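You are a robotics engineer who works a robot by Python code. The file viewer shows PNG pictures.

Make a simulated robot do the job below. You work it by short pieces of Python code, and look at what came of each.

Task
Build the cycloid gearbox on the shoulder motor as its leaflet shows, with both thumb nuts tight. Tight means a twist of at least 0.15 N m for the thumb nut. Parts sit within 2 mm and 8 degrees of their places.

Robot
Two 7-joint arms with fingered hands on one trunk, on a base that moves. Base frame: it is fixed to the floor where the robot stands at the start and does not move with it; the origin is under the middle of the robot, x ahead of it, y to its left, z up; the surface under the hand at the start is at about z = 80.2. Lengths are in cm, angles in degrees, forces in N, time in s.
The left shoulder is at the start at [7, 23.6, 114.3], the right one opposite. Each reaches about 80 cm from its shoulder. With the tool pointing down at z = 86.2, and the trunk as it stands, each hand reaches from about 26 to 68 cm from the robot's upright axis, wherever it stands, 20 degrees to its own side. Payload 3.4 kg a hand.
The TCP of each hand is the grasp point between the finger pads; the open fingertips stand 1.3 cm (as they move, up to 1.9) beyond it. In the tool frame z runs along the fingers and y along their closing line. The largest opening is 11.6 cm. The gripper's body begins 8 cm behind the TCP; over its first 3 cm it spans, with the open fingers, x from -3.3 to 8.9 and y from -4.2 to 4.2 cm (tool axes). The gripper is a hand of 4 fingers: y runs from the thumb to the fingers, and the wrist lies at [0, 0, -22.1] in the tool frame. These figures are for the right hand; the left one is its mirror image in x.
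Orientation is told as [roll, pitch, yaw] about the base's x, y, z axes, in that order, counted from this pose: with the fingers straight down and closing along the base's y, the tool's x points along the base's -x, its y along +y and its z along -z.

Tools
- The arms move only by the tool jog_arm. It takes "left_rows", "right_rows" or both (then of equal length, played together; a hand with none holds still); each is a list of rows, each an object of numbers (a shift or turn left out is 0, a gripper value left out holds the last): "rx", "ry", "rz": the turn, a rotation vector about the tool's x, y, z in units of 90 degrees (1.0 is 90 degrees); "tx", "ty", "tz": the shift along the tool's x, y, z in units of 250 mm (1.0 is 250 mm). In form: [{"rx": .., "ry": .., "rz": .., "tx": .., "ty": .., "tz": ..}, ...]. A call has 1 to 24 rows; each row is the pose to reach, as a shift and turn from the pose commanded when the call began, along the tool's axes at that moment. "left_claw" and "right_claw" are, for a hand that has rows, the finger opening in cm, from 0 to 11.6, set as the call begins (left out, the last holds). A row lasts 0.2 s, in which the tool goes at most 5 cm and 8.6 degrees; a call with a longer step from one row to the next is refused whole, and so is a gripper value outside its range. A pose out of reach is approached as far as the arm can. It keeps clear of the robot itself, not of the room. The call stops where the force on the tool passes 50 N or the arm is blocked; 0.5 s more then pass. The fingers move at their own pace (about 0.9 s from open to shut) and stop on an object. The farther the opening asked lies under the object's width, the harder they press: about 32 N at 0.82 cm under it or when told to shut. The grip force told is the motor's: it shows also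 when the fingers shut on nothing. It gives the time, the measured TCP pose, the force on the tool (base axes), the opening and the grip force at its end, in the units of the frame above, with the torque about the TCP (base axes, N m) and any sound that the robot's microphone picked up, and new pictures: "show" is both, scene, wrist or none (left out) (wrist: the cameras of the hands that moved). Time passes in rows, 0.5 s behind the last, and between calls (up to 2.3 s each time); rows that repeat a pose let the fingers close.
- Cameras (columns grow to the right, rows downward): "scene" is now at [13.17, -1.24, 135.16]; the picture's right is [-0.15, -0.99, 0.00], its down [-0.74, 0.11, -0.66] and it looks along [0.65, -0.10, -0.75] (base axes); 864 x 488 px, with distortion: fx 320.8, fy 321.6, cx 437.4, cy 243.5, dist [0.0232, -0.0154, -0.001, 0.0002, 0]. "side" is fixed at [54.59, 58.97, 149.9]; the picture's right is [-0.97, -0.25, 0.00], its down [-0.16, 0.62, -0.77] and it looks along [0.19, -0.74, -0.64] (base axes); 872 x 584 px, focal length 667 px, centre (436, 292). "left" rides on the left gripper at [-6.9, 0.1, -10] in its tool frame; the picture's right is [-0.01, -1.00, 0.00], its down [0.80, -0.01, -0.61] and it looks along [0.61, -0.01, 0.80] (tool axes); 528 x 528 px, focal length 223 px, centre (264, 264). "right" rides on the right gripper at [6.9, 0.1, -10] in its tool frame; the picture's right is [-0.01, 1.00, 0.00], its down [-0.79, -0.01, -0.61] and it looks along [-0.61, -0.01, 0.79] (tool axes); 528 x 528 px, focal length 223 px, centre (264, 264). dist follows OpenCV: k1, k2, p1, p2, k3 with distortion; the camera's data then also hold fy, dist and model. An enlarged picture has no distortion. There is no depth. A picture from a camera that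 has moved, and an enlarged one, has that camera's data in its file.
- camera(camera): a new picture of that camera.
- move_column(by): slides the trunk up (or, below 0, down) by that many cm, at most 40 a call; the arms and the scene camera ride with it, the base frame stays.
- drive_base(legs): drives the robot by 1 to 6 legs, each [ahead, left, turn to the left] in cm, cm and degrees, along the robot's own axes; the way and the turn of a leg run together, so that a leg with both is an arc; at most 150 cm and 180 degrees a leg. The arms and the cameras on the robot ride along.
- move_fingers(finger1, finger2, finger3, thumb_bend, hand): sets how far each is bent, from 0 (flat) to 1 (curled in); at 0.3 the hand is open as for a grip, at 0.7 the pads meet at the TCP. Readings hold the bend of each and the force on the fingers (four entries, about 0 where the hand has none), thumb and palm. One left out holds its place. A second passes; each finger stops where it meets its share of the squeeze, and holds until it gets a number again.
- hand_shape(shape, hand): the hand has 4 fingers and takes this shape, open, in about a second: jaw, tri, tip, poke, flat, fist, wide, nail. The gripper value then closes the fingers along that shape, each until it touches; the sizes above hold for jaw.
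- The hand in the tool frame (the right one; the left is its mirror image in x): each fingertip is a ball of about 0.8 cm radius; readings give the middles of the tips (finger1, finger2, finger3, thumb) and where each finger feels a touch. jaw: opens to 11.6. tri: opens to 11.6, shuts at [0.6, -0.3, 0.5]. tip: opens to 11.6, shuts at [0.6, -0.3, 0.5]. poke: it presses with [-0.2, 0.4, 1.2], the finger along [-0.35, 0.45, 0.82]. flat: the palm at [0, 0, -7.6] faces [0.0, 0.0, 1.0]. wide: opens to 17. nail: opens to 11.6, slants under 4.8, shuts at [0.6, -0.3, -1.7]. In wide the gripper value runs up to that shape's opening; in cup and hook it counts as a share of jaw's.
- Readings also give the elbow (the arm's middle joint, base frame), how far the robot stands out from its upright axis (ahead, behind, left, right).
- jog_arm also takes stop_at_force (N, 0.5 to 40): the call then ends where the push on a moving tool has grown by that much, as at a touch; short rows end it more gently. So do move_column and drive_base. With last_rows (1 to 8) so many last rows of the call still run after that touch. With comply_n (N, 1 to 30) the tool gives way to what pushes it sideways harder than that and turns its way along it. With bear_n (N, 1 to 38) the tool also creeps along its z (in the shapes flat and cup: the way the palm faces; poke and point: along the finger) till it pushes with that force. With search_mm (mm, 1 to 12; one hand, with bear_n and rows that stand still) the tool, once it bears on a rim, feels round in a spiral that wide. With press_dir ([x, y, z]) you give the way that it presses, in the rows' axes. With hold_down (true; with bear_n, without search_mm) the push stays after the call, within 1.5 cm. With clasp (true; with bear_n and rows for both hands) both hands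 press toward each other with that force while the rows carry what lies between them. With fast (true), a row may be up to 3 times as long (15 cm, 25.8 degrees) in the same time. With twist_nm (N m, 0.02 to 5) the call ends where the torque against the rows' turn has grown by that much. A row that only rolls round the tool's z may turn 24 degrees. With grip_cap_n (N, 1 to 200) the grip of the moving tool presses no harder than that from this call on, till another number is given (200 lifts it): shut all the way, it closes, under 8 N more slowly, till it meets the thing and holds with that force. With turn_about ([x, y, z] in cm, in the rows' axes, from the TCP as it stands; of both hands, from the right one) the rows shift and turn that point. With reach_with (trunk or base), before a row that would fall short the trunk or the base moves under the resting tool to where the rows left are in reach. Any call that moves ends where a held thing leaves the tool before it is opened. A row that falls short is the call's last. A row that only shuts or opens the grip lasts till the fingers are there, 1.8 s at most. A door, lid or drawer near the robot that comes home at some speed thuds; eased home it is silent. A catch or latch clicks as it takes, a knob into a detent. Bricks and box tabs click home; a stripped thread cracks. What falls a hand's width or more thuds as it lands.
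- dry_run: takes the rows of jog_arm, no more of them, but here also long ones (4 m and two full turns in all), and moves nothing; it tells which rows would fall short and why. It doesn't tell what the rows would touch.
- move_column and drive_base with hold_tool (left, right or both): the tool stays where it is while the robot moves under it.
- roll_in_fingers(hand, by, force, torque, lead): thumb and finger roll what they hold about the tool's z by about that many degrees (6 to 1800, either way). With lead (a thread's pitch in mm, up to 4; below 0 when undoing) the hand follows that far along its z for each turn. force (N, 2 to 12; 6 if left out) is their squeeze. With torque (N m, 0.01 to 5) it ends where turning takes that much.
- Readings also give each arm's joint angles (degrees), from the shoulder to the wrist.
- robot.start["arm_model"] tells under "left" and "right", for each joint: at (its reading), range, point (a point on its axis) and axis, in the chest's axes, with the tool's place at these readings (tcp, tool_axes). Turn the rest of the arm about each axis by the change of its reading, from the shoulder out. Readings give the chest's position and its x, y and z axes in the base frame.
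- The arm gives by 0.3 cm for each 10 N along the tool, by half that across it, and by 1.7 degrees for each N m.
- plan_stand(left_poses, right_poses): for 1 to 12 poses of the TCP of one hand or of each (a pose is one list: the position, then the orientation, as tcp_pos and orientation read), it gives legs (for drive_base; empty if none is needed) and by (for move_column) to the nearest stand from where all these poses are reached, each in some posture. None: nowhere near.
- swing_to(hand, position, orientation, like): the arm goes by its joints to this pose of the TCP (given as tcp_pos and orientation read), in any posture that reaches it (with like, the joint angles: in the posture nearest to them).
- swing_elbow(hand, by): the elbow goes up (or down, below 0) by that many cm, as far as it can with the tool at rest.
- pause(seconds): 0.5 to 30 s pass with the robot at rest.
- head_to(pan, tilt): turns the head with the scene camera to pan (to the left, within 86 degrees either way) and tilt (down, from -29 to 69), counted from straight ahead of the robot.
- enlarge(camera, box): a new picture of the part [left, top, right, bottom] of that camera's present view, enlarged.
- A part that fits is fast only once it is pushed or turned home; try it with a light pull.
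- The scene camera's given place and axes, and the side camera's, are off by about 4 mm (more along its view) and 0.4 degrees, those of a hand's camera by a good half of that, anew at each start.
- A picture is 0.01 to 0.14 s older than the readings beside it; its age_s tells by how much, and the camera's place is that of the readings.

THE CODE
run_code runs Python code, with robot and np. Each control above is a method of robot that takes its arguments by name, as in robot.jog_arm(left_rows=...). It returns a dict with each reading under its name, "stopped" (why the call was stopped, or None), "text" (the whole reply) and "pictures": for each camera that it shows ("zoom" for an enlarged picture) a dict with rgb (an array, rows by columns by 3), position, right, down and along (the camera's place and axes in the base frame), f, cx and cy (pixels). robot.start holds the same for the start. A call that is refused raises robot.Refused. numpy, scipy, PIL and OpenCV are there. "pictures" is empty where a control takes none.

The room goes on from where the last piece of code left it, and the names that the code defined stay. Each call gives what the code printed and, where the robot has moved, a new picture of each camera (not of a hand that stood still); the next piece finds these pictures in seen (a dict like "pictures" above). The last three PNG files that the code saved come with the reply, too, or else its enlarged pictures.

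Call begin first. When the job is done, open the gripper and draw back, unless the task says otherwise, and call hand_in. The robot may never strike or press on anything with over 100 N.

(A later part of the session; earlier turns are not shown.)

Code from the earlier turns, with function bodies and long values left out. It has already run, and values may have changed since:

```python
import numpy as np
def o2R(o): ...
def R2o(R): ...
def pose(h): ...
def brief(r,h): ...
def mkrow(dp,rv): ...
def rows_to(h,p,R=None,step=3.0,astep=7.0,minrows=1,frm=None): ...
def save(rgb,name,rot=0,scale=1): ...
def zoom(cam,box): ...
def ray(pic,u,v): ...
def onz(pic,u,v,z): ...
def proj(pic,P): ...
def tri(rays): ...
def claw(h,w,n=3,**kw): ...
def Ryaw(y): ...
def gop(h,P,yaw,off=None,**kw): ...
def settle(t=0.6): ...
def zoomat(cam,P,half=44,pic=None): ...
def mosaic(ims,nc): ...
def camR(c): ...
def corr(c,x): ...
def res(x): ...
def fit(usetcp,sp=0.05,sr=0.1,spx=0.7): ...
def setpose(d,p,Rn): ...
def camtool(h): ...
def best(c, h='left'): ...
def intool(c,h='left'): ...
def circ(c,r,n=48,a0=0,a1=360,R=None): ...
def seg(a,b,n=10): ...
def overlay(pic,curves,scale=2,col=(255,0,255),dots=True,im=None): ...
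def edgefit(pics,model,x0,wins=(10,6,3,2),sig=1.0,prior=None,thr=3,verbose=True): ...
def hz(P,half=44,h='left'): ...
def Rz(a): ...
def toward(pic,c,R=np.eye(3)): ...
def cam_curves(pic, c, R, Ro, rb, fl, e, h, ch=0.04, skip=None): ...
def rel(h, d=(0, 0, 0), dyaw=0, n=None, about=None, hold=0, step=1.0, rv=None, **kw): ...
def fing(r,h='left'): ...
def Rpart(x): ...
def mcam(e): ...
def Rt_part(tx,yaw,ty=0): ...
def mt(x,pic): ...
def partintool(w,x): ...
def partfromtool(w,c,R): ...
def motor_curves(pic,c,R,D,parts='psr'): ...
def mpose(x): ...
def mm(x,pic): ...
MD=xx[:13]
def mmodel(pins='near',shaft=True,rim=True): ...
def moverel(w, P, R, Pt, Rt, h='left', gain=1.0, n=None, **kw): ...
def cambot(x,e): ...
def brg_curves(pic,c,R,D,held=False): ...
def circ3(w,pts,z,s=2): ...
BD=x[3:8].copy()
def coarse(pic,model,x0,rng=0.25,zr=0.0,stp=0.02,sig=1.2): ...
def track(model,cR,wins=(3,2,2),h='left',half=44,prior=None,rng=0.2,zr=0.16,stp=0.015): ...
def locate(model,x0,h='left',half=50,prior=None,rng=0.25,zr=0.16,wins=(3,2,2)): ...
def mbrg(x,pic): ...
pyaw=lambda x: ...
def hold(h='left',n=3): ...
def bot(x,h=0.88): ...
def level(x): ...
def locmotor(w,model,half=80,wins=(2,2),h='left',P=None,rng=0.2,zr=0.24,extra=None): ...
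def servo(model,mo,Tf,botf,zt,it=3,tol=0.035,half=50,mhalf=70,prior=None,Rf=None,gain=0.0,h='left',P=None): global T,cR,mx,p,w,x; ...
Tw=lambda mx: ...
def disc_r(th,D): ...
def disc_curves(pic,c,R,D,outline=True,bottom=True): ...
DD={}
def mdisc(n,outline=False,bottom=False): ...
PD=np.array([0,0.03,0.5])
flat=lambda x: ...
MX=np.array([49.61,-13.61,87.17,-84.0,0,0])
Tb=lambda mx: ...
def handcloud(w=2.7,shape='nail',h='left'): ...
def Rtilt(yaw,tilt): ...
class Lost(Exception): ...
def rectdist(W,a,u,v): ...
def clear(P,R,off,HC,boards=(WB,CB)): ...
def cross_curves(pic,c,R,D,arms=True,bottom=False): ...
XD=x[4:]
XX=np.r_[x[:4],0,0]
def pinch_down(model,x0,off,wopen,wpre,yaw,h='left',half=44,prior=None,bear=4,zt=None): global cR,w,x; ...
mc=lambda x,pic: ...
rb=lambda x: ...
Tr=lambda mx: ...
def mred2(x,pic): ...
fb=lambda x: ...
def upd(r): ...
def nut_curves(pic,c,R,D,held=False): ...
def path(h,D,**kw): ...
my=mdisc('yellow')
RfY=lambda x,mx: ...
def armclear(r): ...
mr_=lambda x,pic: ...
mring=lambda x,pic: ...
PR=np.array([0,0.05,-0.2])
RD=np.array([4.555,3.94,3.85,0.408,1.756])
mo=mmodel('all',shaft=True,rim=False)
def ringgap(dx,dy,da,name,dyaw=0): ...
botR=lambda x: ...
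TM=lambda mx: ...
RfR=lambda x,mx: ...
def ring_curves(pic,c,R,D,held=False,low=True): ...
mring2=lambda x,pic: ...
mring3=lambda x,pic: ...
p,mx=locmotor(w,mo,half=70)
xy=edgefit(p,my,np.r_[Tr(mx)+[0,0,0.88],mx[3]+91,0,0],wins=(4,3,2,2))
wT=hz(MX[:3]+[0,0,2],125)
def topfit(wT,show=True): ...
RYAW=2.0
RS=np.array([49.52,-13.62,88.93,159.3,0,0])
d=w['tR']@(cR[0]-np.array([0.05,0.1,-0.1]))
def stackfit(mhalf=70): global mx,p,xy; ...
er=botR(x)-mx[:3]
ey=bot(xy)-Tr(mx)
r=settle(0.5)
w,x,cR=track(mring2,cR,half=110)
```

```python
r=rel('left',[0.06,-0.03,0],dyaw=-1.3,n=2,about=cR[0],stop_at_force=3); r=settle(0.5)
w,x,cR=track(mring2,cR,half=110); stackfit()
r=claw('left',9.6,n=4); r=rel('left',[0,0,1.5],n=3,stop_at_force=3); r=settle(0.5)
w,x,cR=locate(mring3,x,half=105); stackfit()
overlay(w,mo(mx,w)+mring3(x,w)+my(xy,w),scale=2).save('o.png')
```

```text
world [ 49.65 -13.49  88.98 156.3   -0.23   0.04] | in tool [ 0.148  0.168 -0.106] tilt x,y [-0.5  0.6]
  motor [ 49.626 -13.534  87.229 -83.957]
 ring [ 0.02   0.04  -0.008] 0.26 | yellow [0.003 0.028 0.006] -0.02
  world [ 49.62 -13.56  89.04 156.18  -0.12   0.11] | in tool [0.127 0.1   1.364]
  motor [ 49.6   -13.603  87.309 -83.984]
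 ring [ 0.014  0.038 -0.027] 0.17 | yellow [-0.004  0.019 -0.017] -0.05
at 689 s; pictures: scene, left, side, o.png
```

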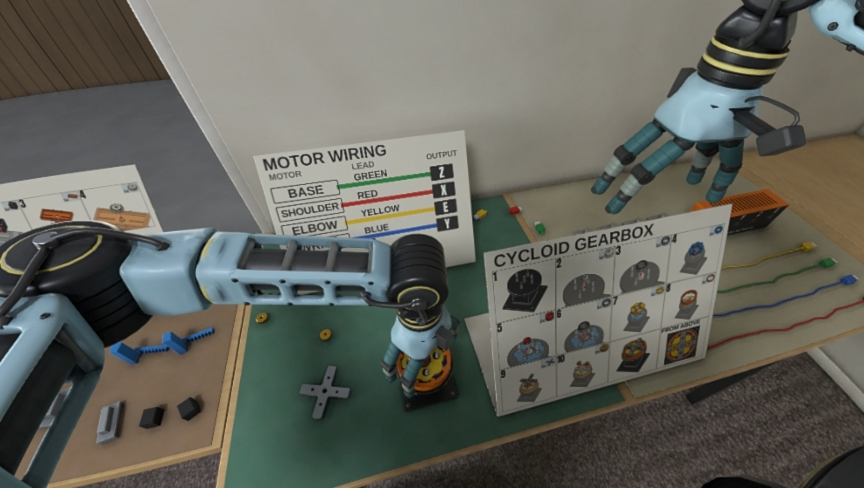

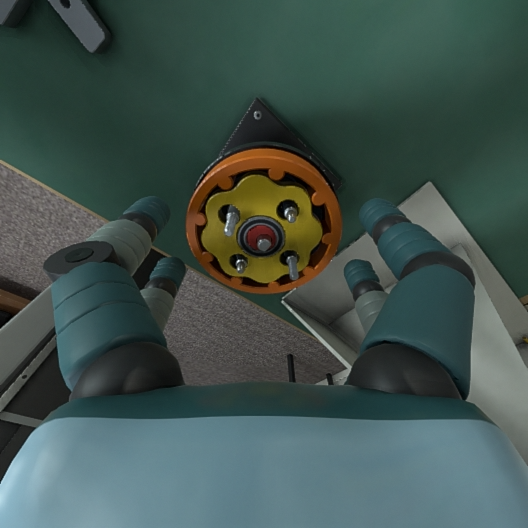

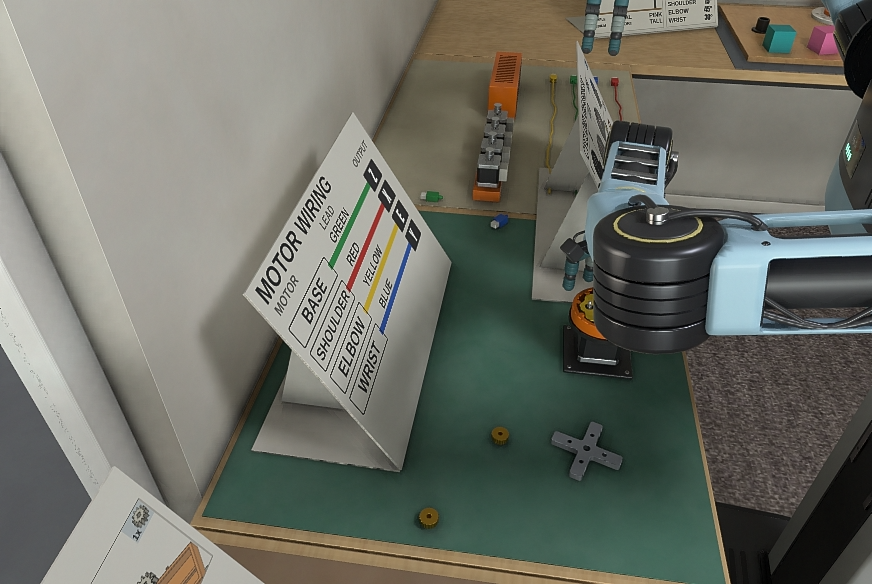

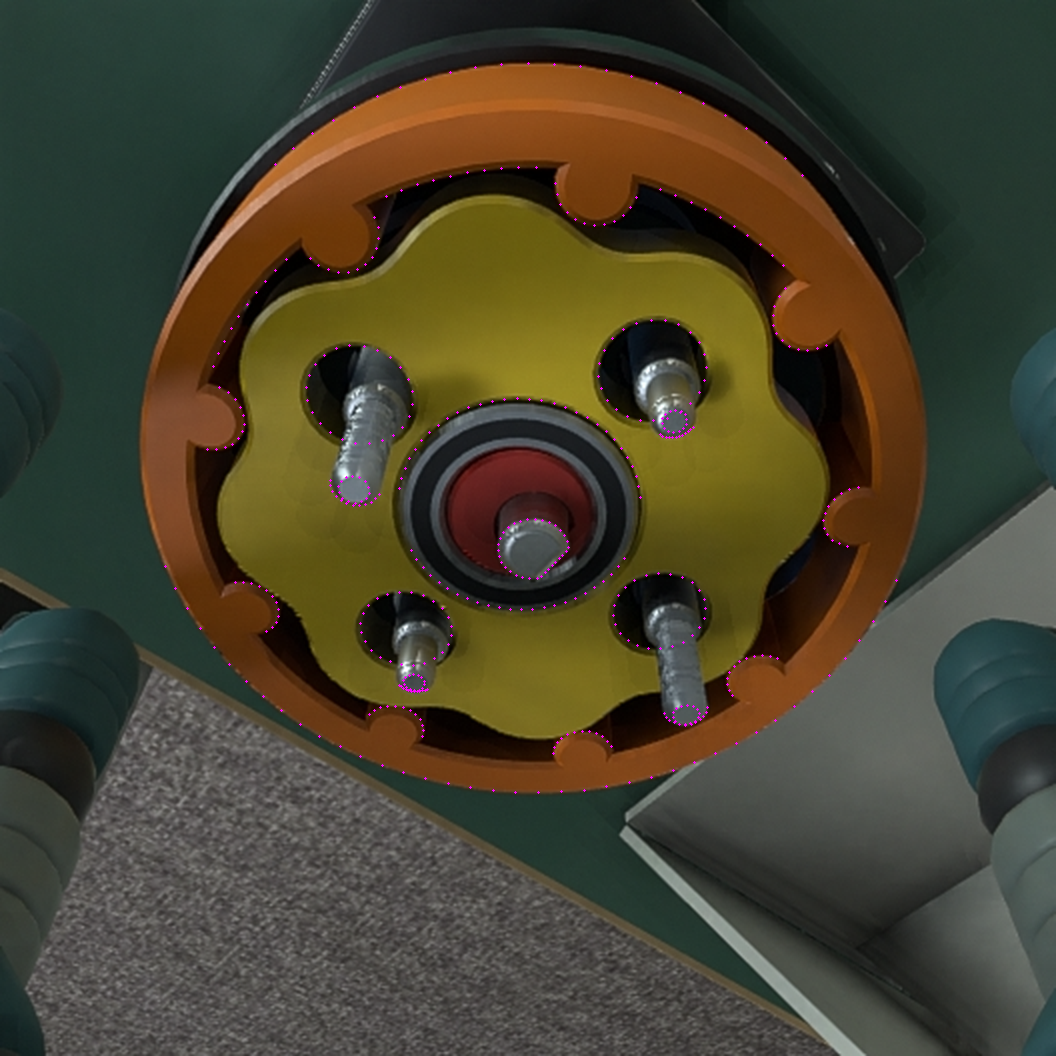

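```python
r=rel('left',[0,0,4],n=3); r=claw('left',3.4,n=2,grip_cap_n=6)
r=gop('left',[49.6,2,93],-5,off=PD,step=2.5)
r=gop('left',XX[:3]+[0,0,2.6],-13,off=PD,step=2,stop_at_force=4) ; r=settle(0.5)
mcr=lambda x,pic: cross_curves(pic,x[:3],Rpart(x),XD,True,False)
w,x,cR=locate(mcr,np.r_[XX[:4],0,0],half=100,prior=flat,rng=0.35)
overlay(w,mcr(x,w),scale=2).save('o.png')
```

```text
t 694.0 left pos [49.53, 1.92, 93.38] ori [-0.2, -0.2, -5.2] F [-0.2, -0.3, -0.4] T [-0.01, -0.02, 0.02] w 3.35 gf 0.1 stopped None
t 698.8 left pos [49.65, 4.61, 84.22] ori [0.1, 0.4, -12.7] F [-0.1, 0.0, 0.8] T [0.05, -0.02, -0.01] w 3.35 gf 0.1 stopped None
  world [ 49.58   4.49  81.   -12.94  -0.01   0.16] | in tool [ 0.021 -0.082  3.191]
at 699 s; pictures: scene, left, side, o.png
```

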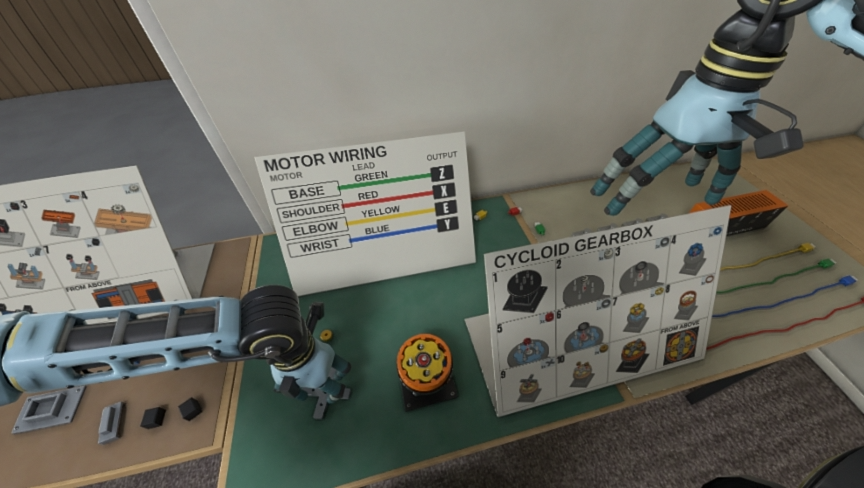

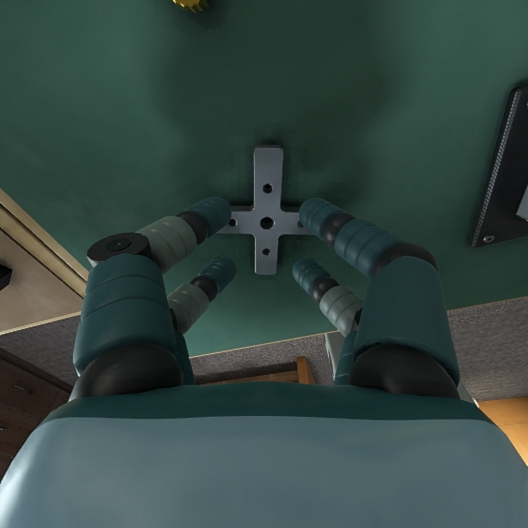

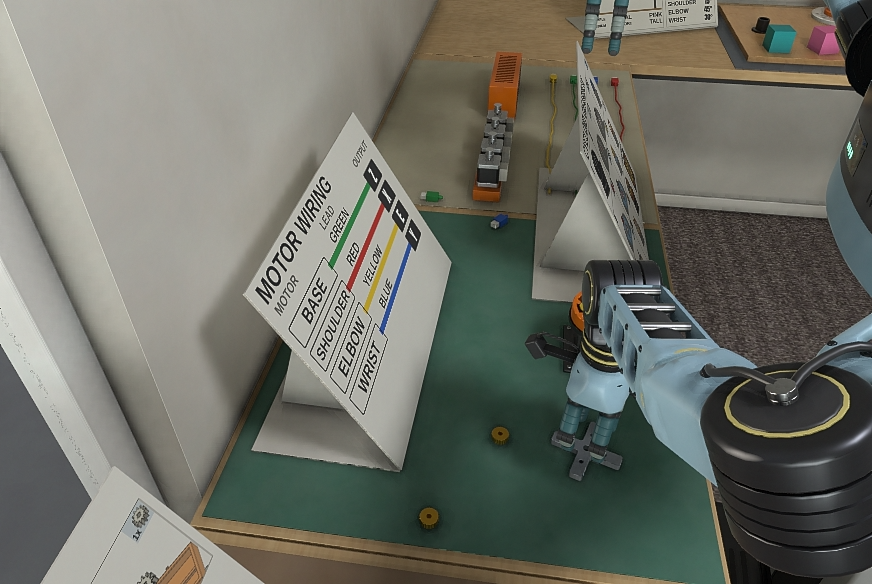

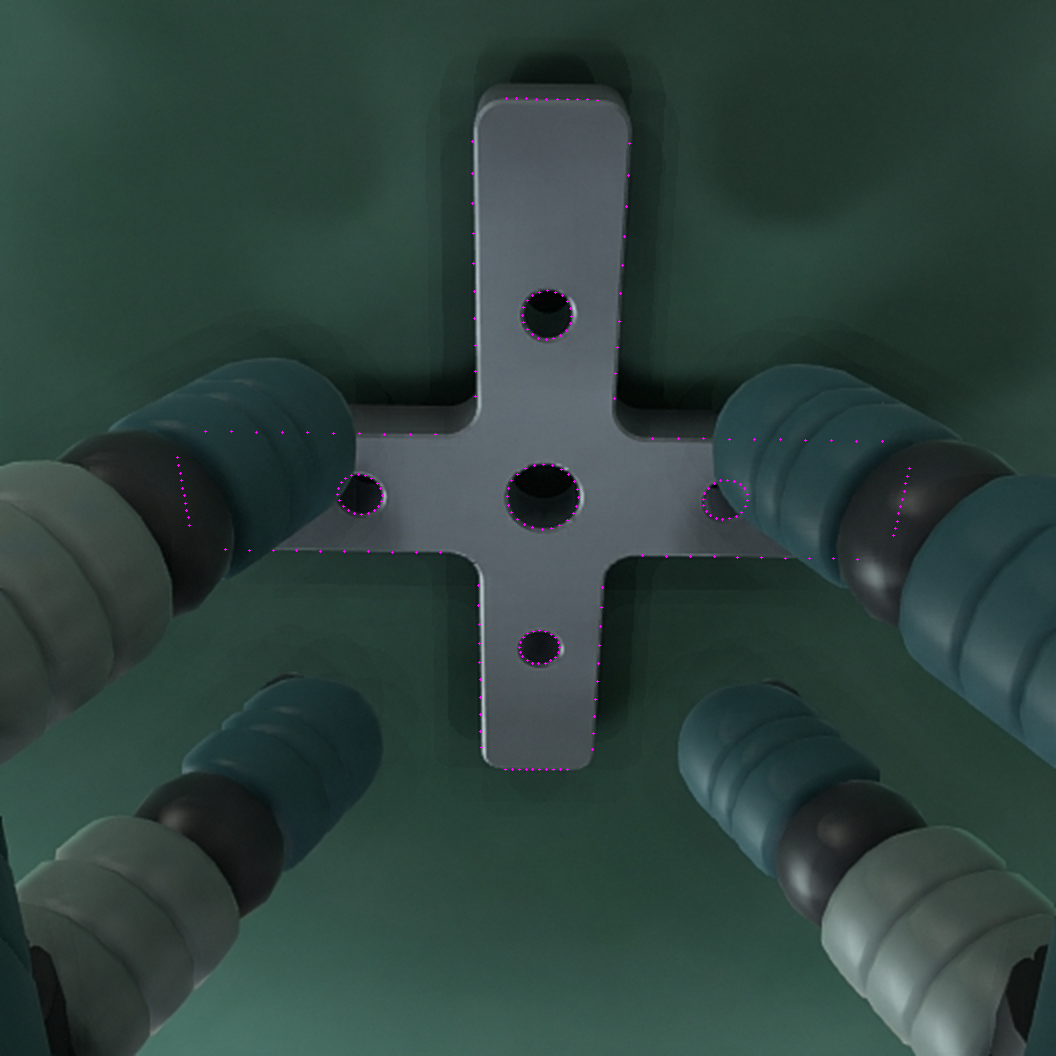

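```python
def mcx(x,pic):
    rc,Rh,rh,hw,L,h=XD; c=x[:3]; R=Rpart(x); up=R[:,2]; ch=0.03
    cv=[circ(c-up*ch,rc,24,0,345,R)]
    for k in (0,2):
        Q=R@Rz(90*k); cv.append(circ(c+Q@[Rh,0,-ch],rh,20,0,342,R))
        for a,b in (([2.9,hw,0],[L-0.4,hw,0]),([2.9,-hw,0],[L-0.4,-hw,0]),([L,-hw+0.35,0],[L,hw-0.35,0])):
            cv.append(seg(c+Q@a,c+Q@b,10)-up*ch)
    return cv
PX=np.array([0,0.03,0.55])
w,x,cR=pinch_down(mcx,np.r_[x[:2],81.02,x[3],0,0],PX,3.0,2.4,-13,half=100,prior=flat,bear=4)
overlay(w,mcr(x,w),scale=2).save('o.png')
```

```text
t 701.6 left pos [49.4, 4.38, 82.94] ori [0.4, 0.1, -13.2] F [0.4, 0.0, -0.5] T [0.02, -0.02, -0.02] w 3.01 gf 0.2 stopped None
  world [ 49.56   4.59  81.02 -12.94   0.02   0.19] | in tool [-0.024  0.199  1.893]
  world [ 49.57   4.63  81.08 -13.     0.01   0.13] | in tool [0.066 0.092 1.148]
t 708.8 left pos [49.55, 4.57, 81.61] ori [0.1, 0.1, -13.2] F [0.1, -0.1, 4.3] T [-0.07, 0.06, 0.05] w 2.51 gf 0.1 stopped None
 w 2.51 gf 0.1 ff [0.1, 0.0, 3.0, 0.0, 0.2, 0.1] tips [[-1.86, 2.0, 0.52], [1.88, 2.03, 0.43], [1.99, -2.09, 0.54], [-1.9, -2.06, 0.38]] touch [None, None, [1.88, -2.16, 1.37], None]
  world [ 49.6    4.55  81.04 -12.97   0.01   0.53] | in tool [-0.063 -0.023  0.548]
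at 709 s; pictures: scene, left, side, o.png
```

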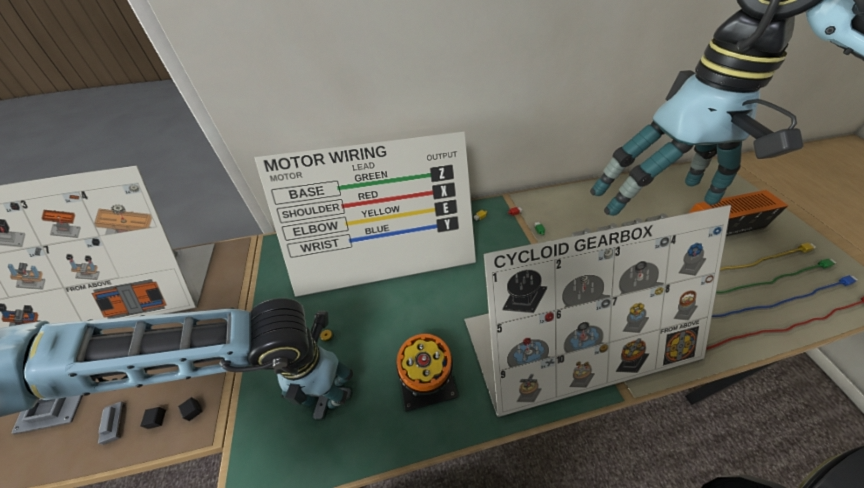

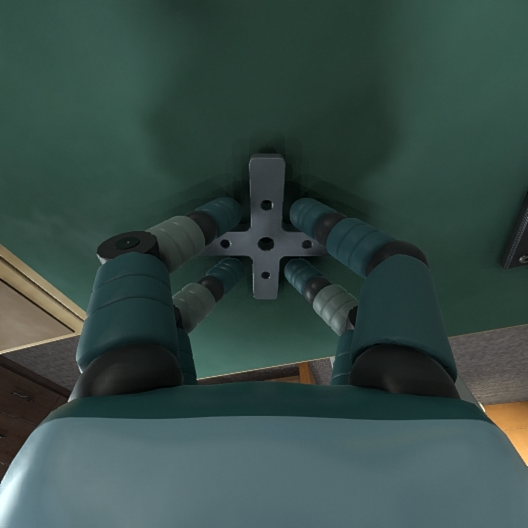

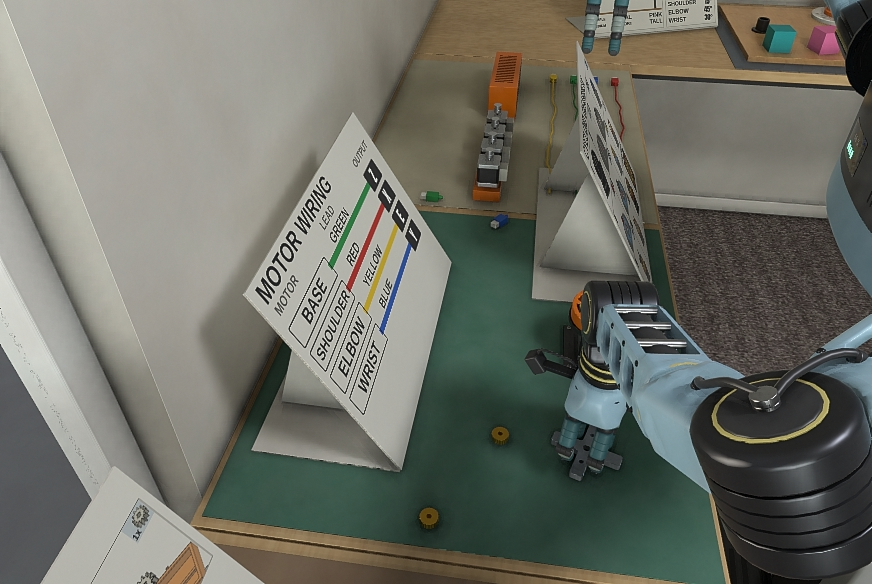

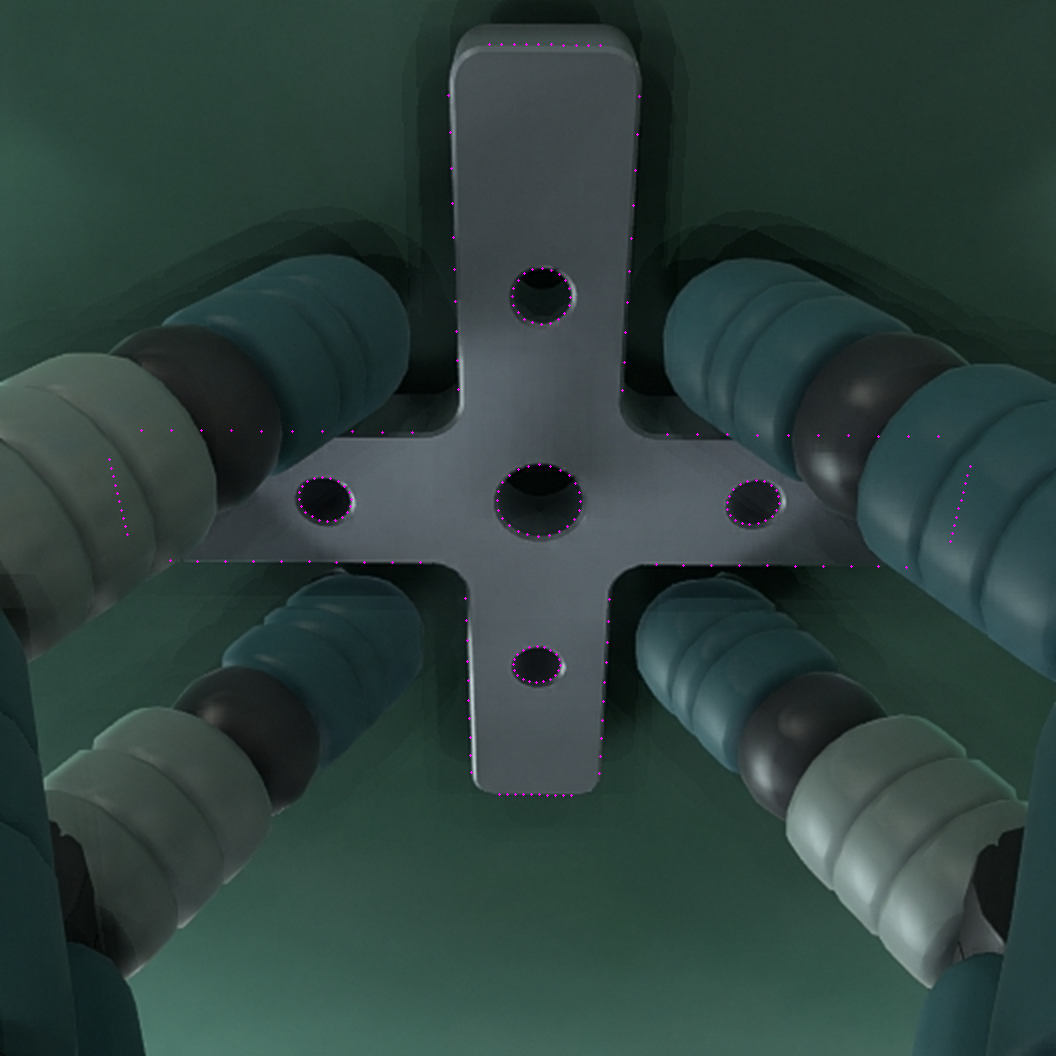

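```python
def mcx(x,pic):
    rc,Rh,rh,hw,L,h=XD; c=x[:3]; R=Rpart(x); up=R[:,2]; ch=0.03
    cv=[circ(c-up*ch,rc,24,0,345,R)]
    for k in range(4):
        Q=R@Rz(90*k); cv.append(circ(c+Q@[Rh,0,-ch],rh,20,0,342,R))
        if k%2==0:
            for a,b in (([2.9,hw,0],[L-0.4,hw,0]),([2.9,-hw,0],[L-0.4,-hw,0]),([L,-hw+0.35,0],[L,hw-0.35,0])):
                cv.append(seg(c+Q@a,c+Q@b,10)-up*ch)
    return cv
r=claw('left',0,n=8,grip_cap_n=5,bear_n=4); brief(r,'left'); fing(r)
w,x,cR=track(mcx,cR,half=100)
r=rel('left',[0,0,0.7],n=3); brief(r,'left'); fing(r)
w,x,cR=track(mcx,cR,half=100)
r=settle(2.0); fing(r)
w,x,cR=track(mcx,cR,half=100)
overlay(w,mcx(x,w),scale=2).save('o.png')
```

```text
t 710.5 left pos [49.6, 4.67, 81.52] ori [0.2, 0.1, -13.2] F [0.0, -0.3, 3.7] T [-0.02, 0.05, 0.01] w 1.41 gf 5.5 stopped None
 w 1.41 gf 5.5 ff [5.9, 4.0, 7.1, 0.1, 4.9, 0.0] tips [[-1.88, 1.41, 0.43], [1.9, 1.35, 0.41], [1.93, -1.37, 0.43], [-1.92, -1.41, 0.41]] touch [[-1.91, 0.93, 0.48], [1.88, 0.77, 0.54], [1.95, -1.17, 0.84], [-1.89, -0.84, 0.47]]
  world [ 49.68   4.66  81.01 -13.24   0.18   0.27] | in tool [-0.081  0.034  0.526] tilt x,y [-0.3  0.1]
t 711.6 left pos [49.53, 4.65, 82.28] ori [0.3, 0.0, -13.1] F [0.8, -0.7, -0.1] T [0.03, 0.03, 0.01] w 1.41 gf 4.7 stopped None
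 w 1.41 gf 4.7 ff [5.0, 3.7, 4.0, 0.0, 4.8, 0.0] tips [[-1.88, 1.41, 0.43], [1.9, 1.35, 0.41], [1.93, -1.37, 0.43], [-1.92, -1.41, 0.41]] touch [[-1.9, 0.88, 0.52], [1.9, 0.73, 0.54], [1.93, -0.77, 0.45], [-1.91, -0.82, 0.46]]
  world [ 49.65   4.66  81.64 -13.19  -0.03   0.3 ] | in tool [-0.077  0.035  0.539] tilt x,y [-0.3  0.4]
 w 1.35 gf 4.8 ff [4.0, 3.8, 4.0, 0.0, 3.8, 0.0] tips [[-1.88, 1.41, 0.43], [1.9, 1.35, 0.41], [1.88, -1.39, 0.52], [-1.92, -1.41, 0.41]] touch [[-1.87, 0.77, 0.53], [1.88, 0.77, 0.48], [1.93, -0.81, 0.56], [-1.95, -0.78, 0.49]]
  world [ 49.64   4.62  81.62 -13.45   0.85   0.22] | in tool [-0.07   0.015  0.557] tilt x,y [-0.5 -0.6]
at 714 s; pictures: scene, left, side, o.png
```

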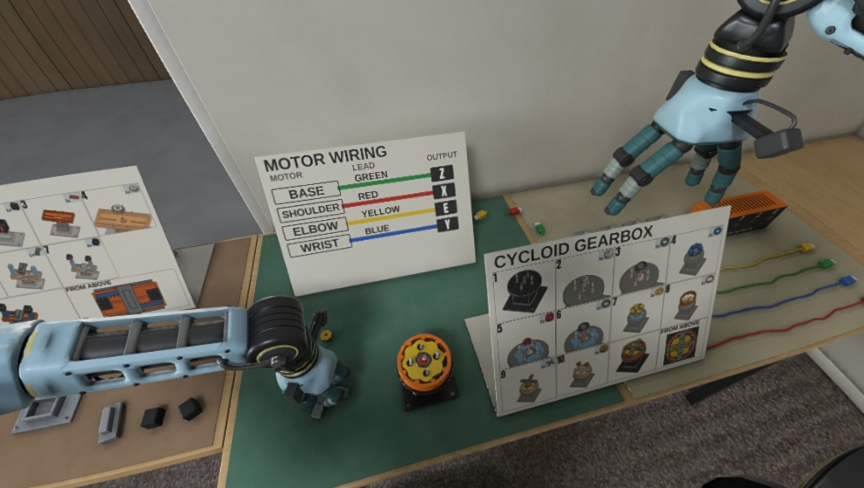

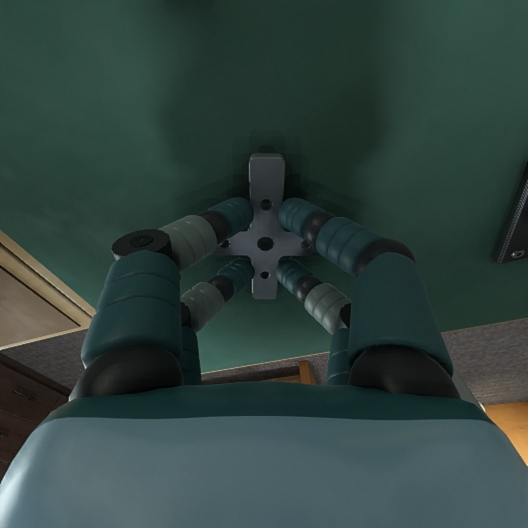

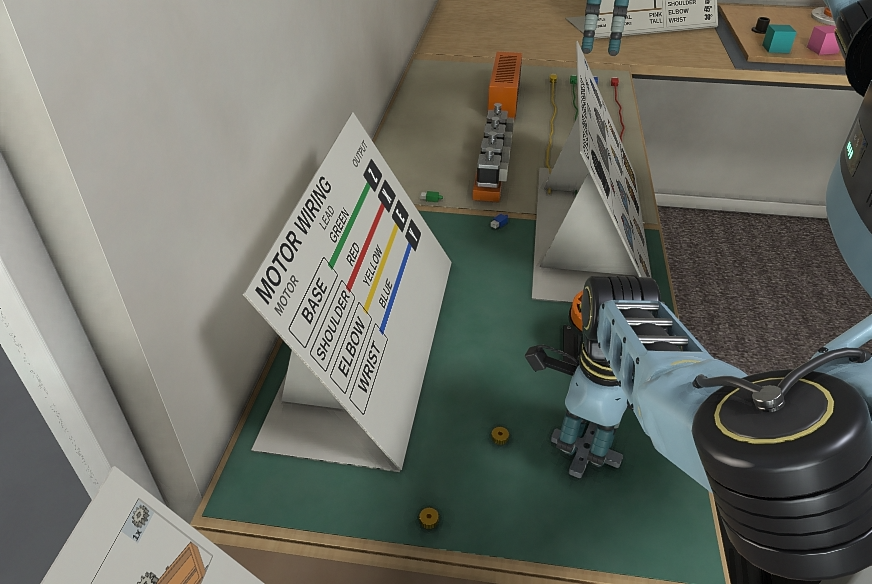

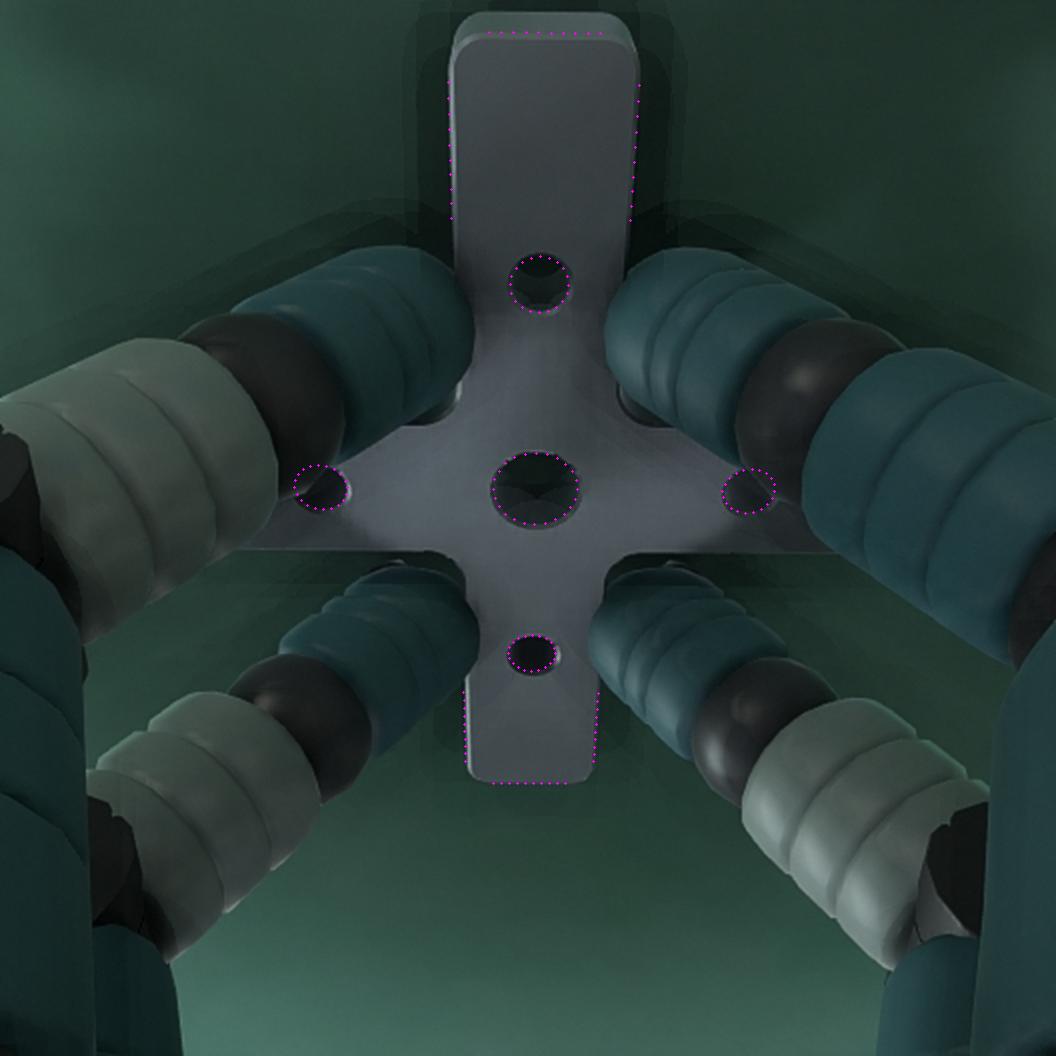

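```python
for k in range(3):
    r=settle(1.5); fing(r)
    w,x,cR=track(mcx,cR,half=100)
save(w['rgb'],'o.png')
```

```text
w 1.35 gf 5.8 ff [4.0, 3.8, 4.0, 0.0, 3.8, 0.0] tips [[-1.88, 1.41, 0.43], [1.9, 1.35, 0.41], [1.88, -1.39, 0.52], [-1.92, -1.41, 0.41]] touch [[-1.92, 0.8, 0.48], [1.93, 0.85, 0.49], [1.88, -0.86, 0.47], [-1.91, -0.77, 0.48]]
  world [ 49.64   4.62  81.63 -13.45   0.9    0.2 ] | in tool [-0.071  0.015  0.555] tilt x,y [-0.5 -0.6]
 w 1.35 gf 5.1 ff [4.1, 3.8, 4.0, 0.1, 3.8, 0.0] tips [[-1.88, 1.41, 0.43], [1.9, 1.35, 0.41], [1.88, -1.39, 0.52], [-1.92, -1.41, 0.41]] touch [[-1.87, 0.82, 0.52], [1.98, 0.82, 0.47], [1.88, -0.86, 0.5], [-1.94, -0.77, 0.5]]
  world [ 49.64   4.62  81.62 -13.46   0.92   0.21] | in tool [-0.069  0.014  0.558] tilt x,y [-0.5 -0.6]
 w 1.35 gf 5.0 ff [4.0, 3.8, 4.0, 0.0, 3.9, 0.1] tips [[-1.88, 1.41, 0.43], [1.9, 1.35, 0.41], [1.88, -1.39, 0.52], [-1.92, -1.41, 0.41]] touch [[-1.88, 0.81, 0.44], [1.87, 0.79, 0.47], [1.87, -0.81, 0.5], [-1.88, -0.77, 0.49]]
  world [ 49.64   4.62  81.62 -13.45   0.95   0.21] | in tool [-0.069  0.014  0.558] tilt x,y [-0.5 -0.7]
at 718 s; pictures: scene, side, o.png
```

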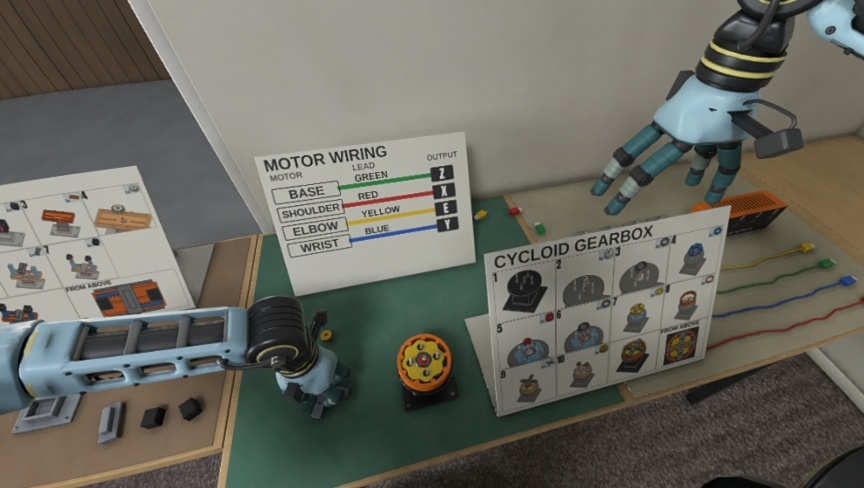

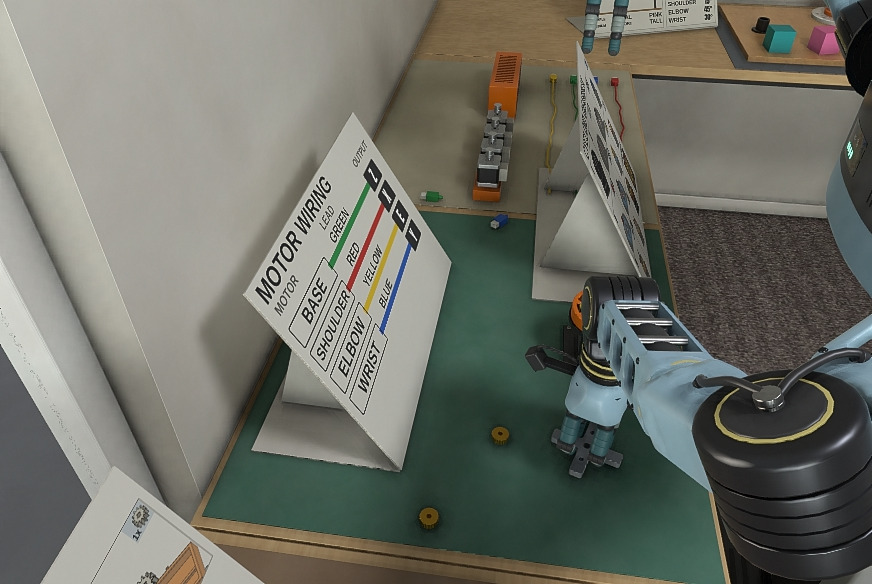

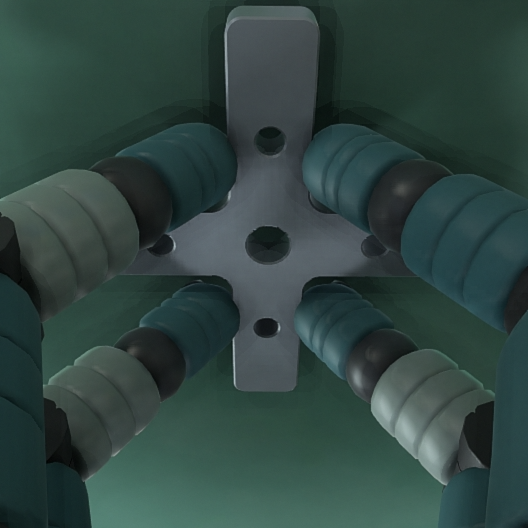

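```python
NBp=np.array([60.31,5.39]); d=NBp-x[:2]
D=[[0,0,0.5],[*(d*0.05),1.05],[*(d*0.2),1.25],[*(d*0.4),1.25],[*(d*0.6),1.25],[*(d*0.8),1.25],[*(d*0.95),1.2],[*d,1.1]]
r=path('left',D); brief(r,'left'); fing(r)
w,x,cR=track(mcx,cR,half=100)
overlay(w,mcx(x,w)+[circ([*NBp,81.5],0.29),circ([*NBp,81.5],1.09)],scale=2).save('o.png')
```

```text
t 720.2 left pos [60.26, 5.39, 83.22] ori [-0.3, -0.1, -13.2] F [1.1, -1.1, -0.2] T [-0.01, 0.05, -0.01] w 1.35 gf 5.5 stopped None
 w 1.35 gf 5.5 ff [4.0, 4.0, 4.1, 0.0, 3.7, 0.1] tips [[-1.88, 1.41, 0.43], [1.9, 1.35, 0.41], [1.85, -1.38, 0.4], [-1.92, -1.41, 0.41]] touch [[-1.89, 0.8, 0.44], [1.89, 0.76, 0.44], [1.88, -0.74, 0.53], [-1.9, -0.82, 0.55]]
  world [ 60.37   5.43  82.71 -13.46   0.5    0.37] | in tool [-0.082  0.014  0.546] tilt x,y [-0.5 -0.7]
at 720 s; pictures: scene, left, side, o.png
```

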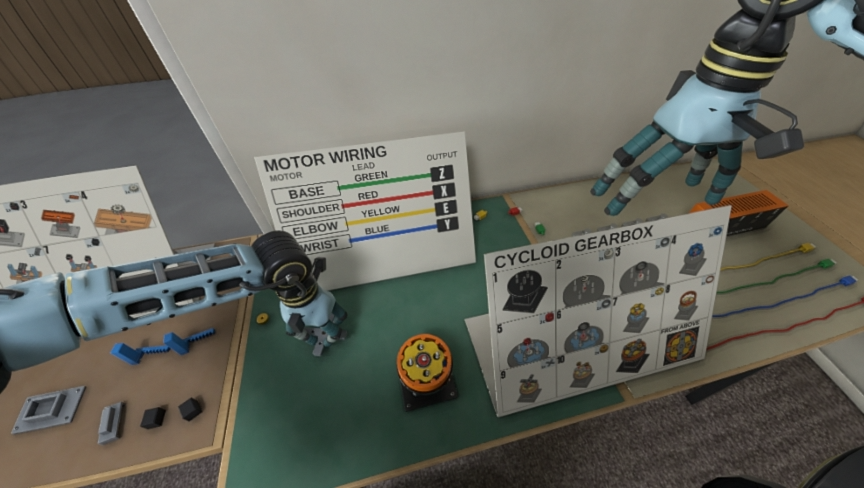

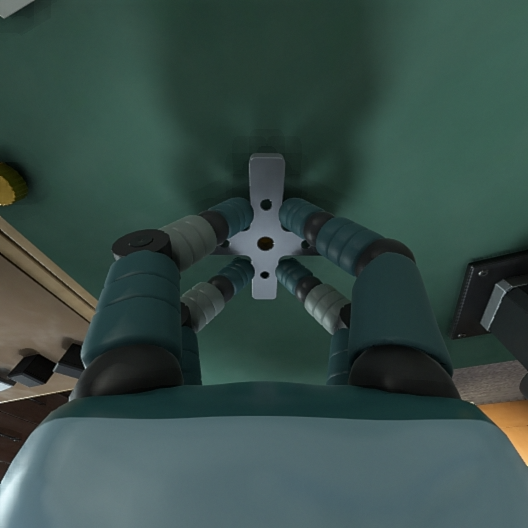

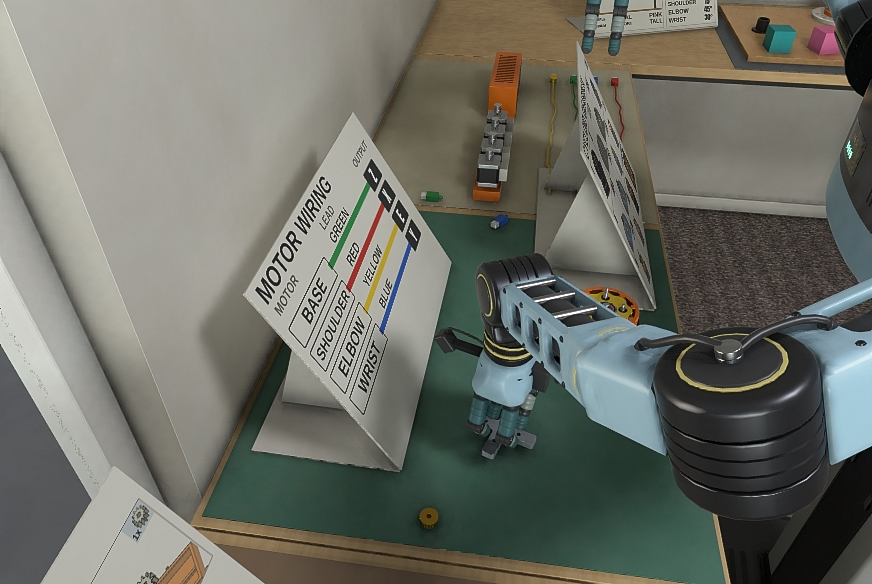

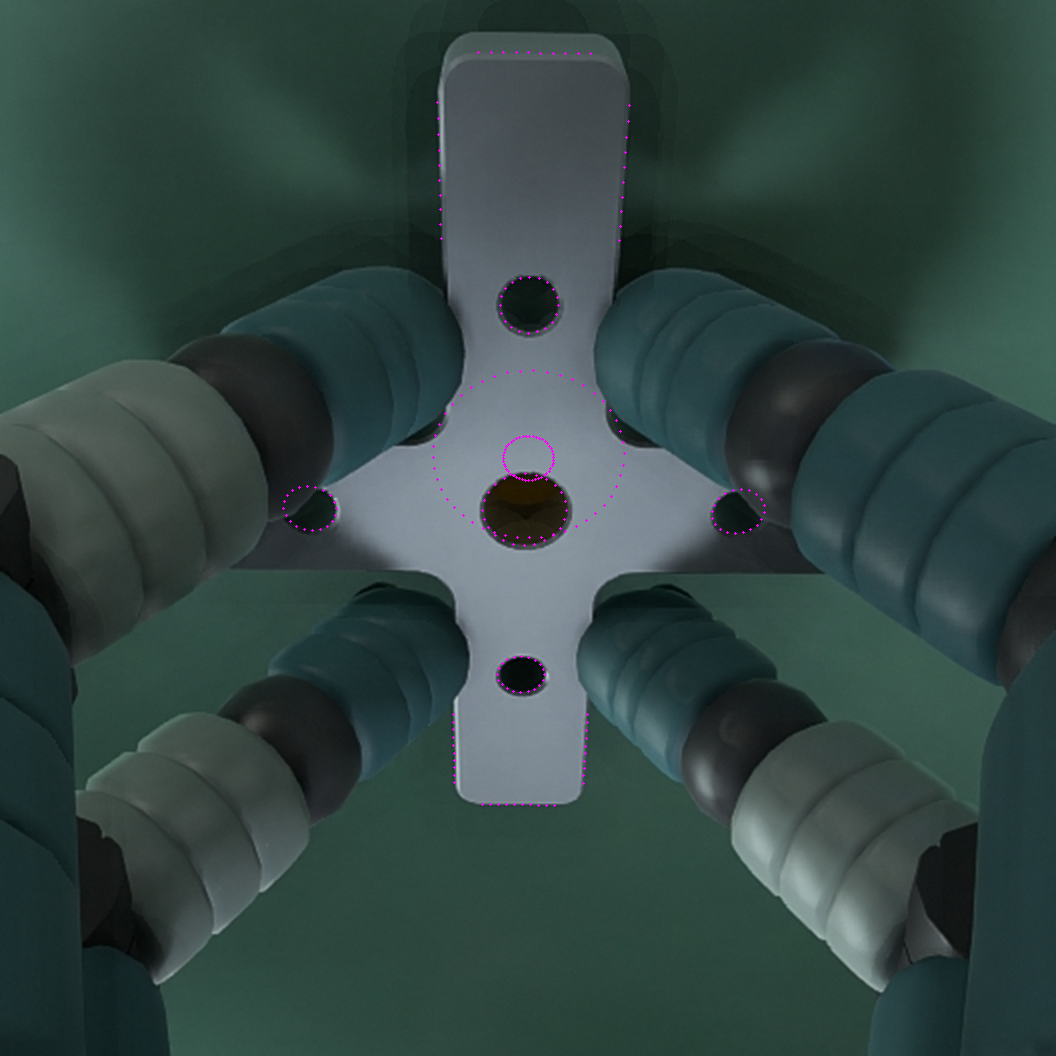

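```python
r=rel('left',[-0.04,-0.03,-0.38],n=4,stop_at_force=1.5); brief(r,'left')
r=claw('left',2.3,n=3); r=settle(0.5); fing(r)
w,x,cR=locate(mcx,np.r_[x[:2],82.34,x[3],0,0],half=100,prior=None)
d=w['tR']@(cR[0]-np.array([0,0.03,0.2])); r=rel('left',d,n=3,stop_at_force=2); r=settle(0.5)
w,x,cR=locate(mcx,x,half=100,prior=None)
overlay(w,mcx(x,w),scale=1).save('o.png')
```

```text
t 721.2 left pos [60.26, 5.41, 82.91] ori [-0.2, -0.2, -13.2] F [-0.2, 0.3, 1.6] T [-0.03, 0.0, -0.01] w 1.35 gf 4.5 stopped None
 w 2.29 gf 0.0 ff [0.0, 0.0, 0.1, 0.1, 0.0, 0.1] tips [[-1.86, 1.96, 0.52], [1.93, 1.9, 0.37], [1.86, -1.94, 0.54], [-1.9, -1.93, 0.37]] touch None
  world [ 60.34   5.39  82.32 -13.22  -0.02   0.15] | in tool [-0.077  0.004  0.532]
  world [ 60.34   5.31  82.36 -13.22  -0.12   0.3 ] | in tool [-0.052  0.025  0.113]
at 725 s; pictures: scene, left, side, o.png
```

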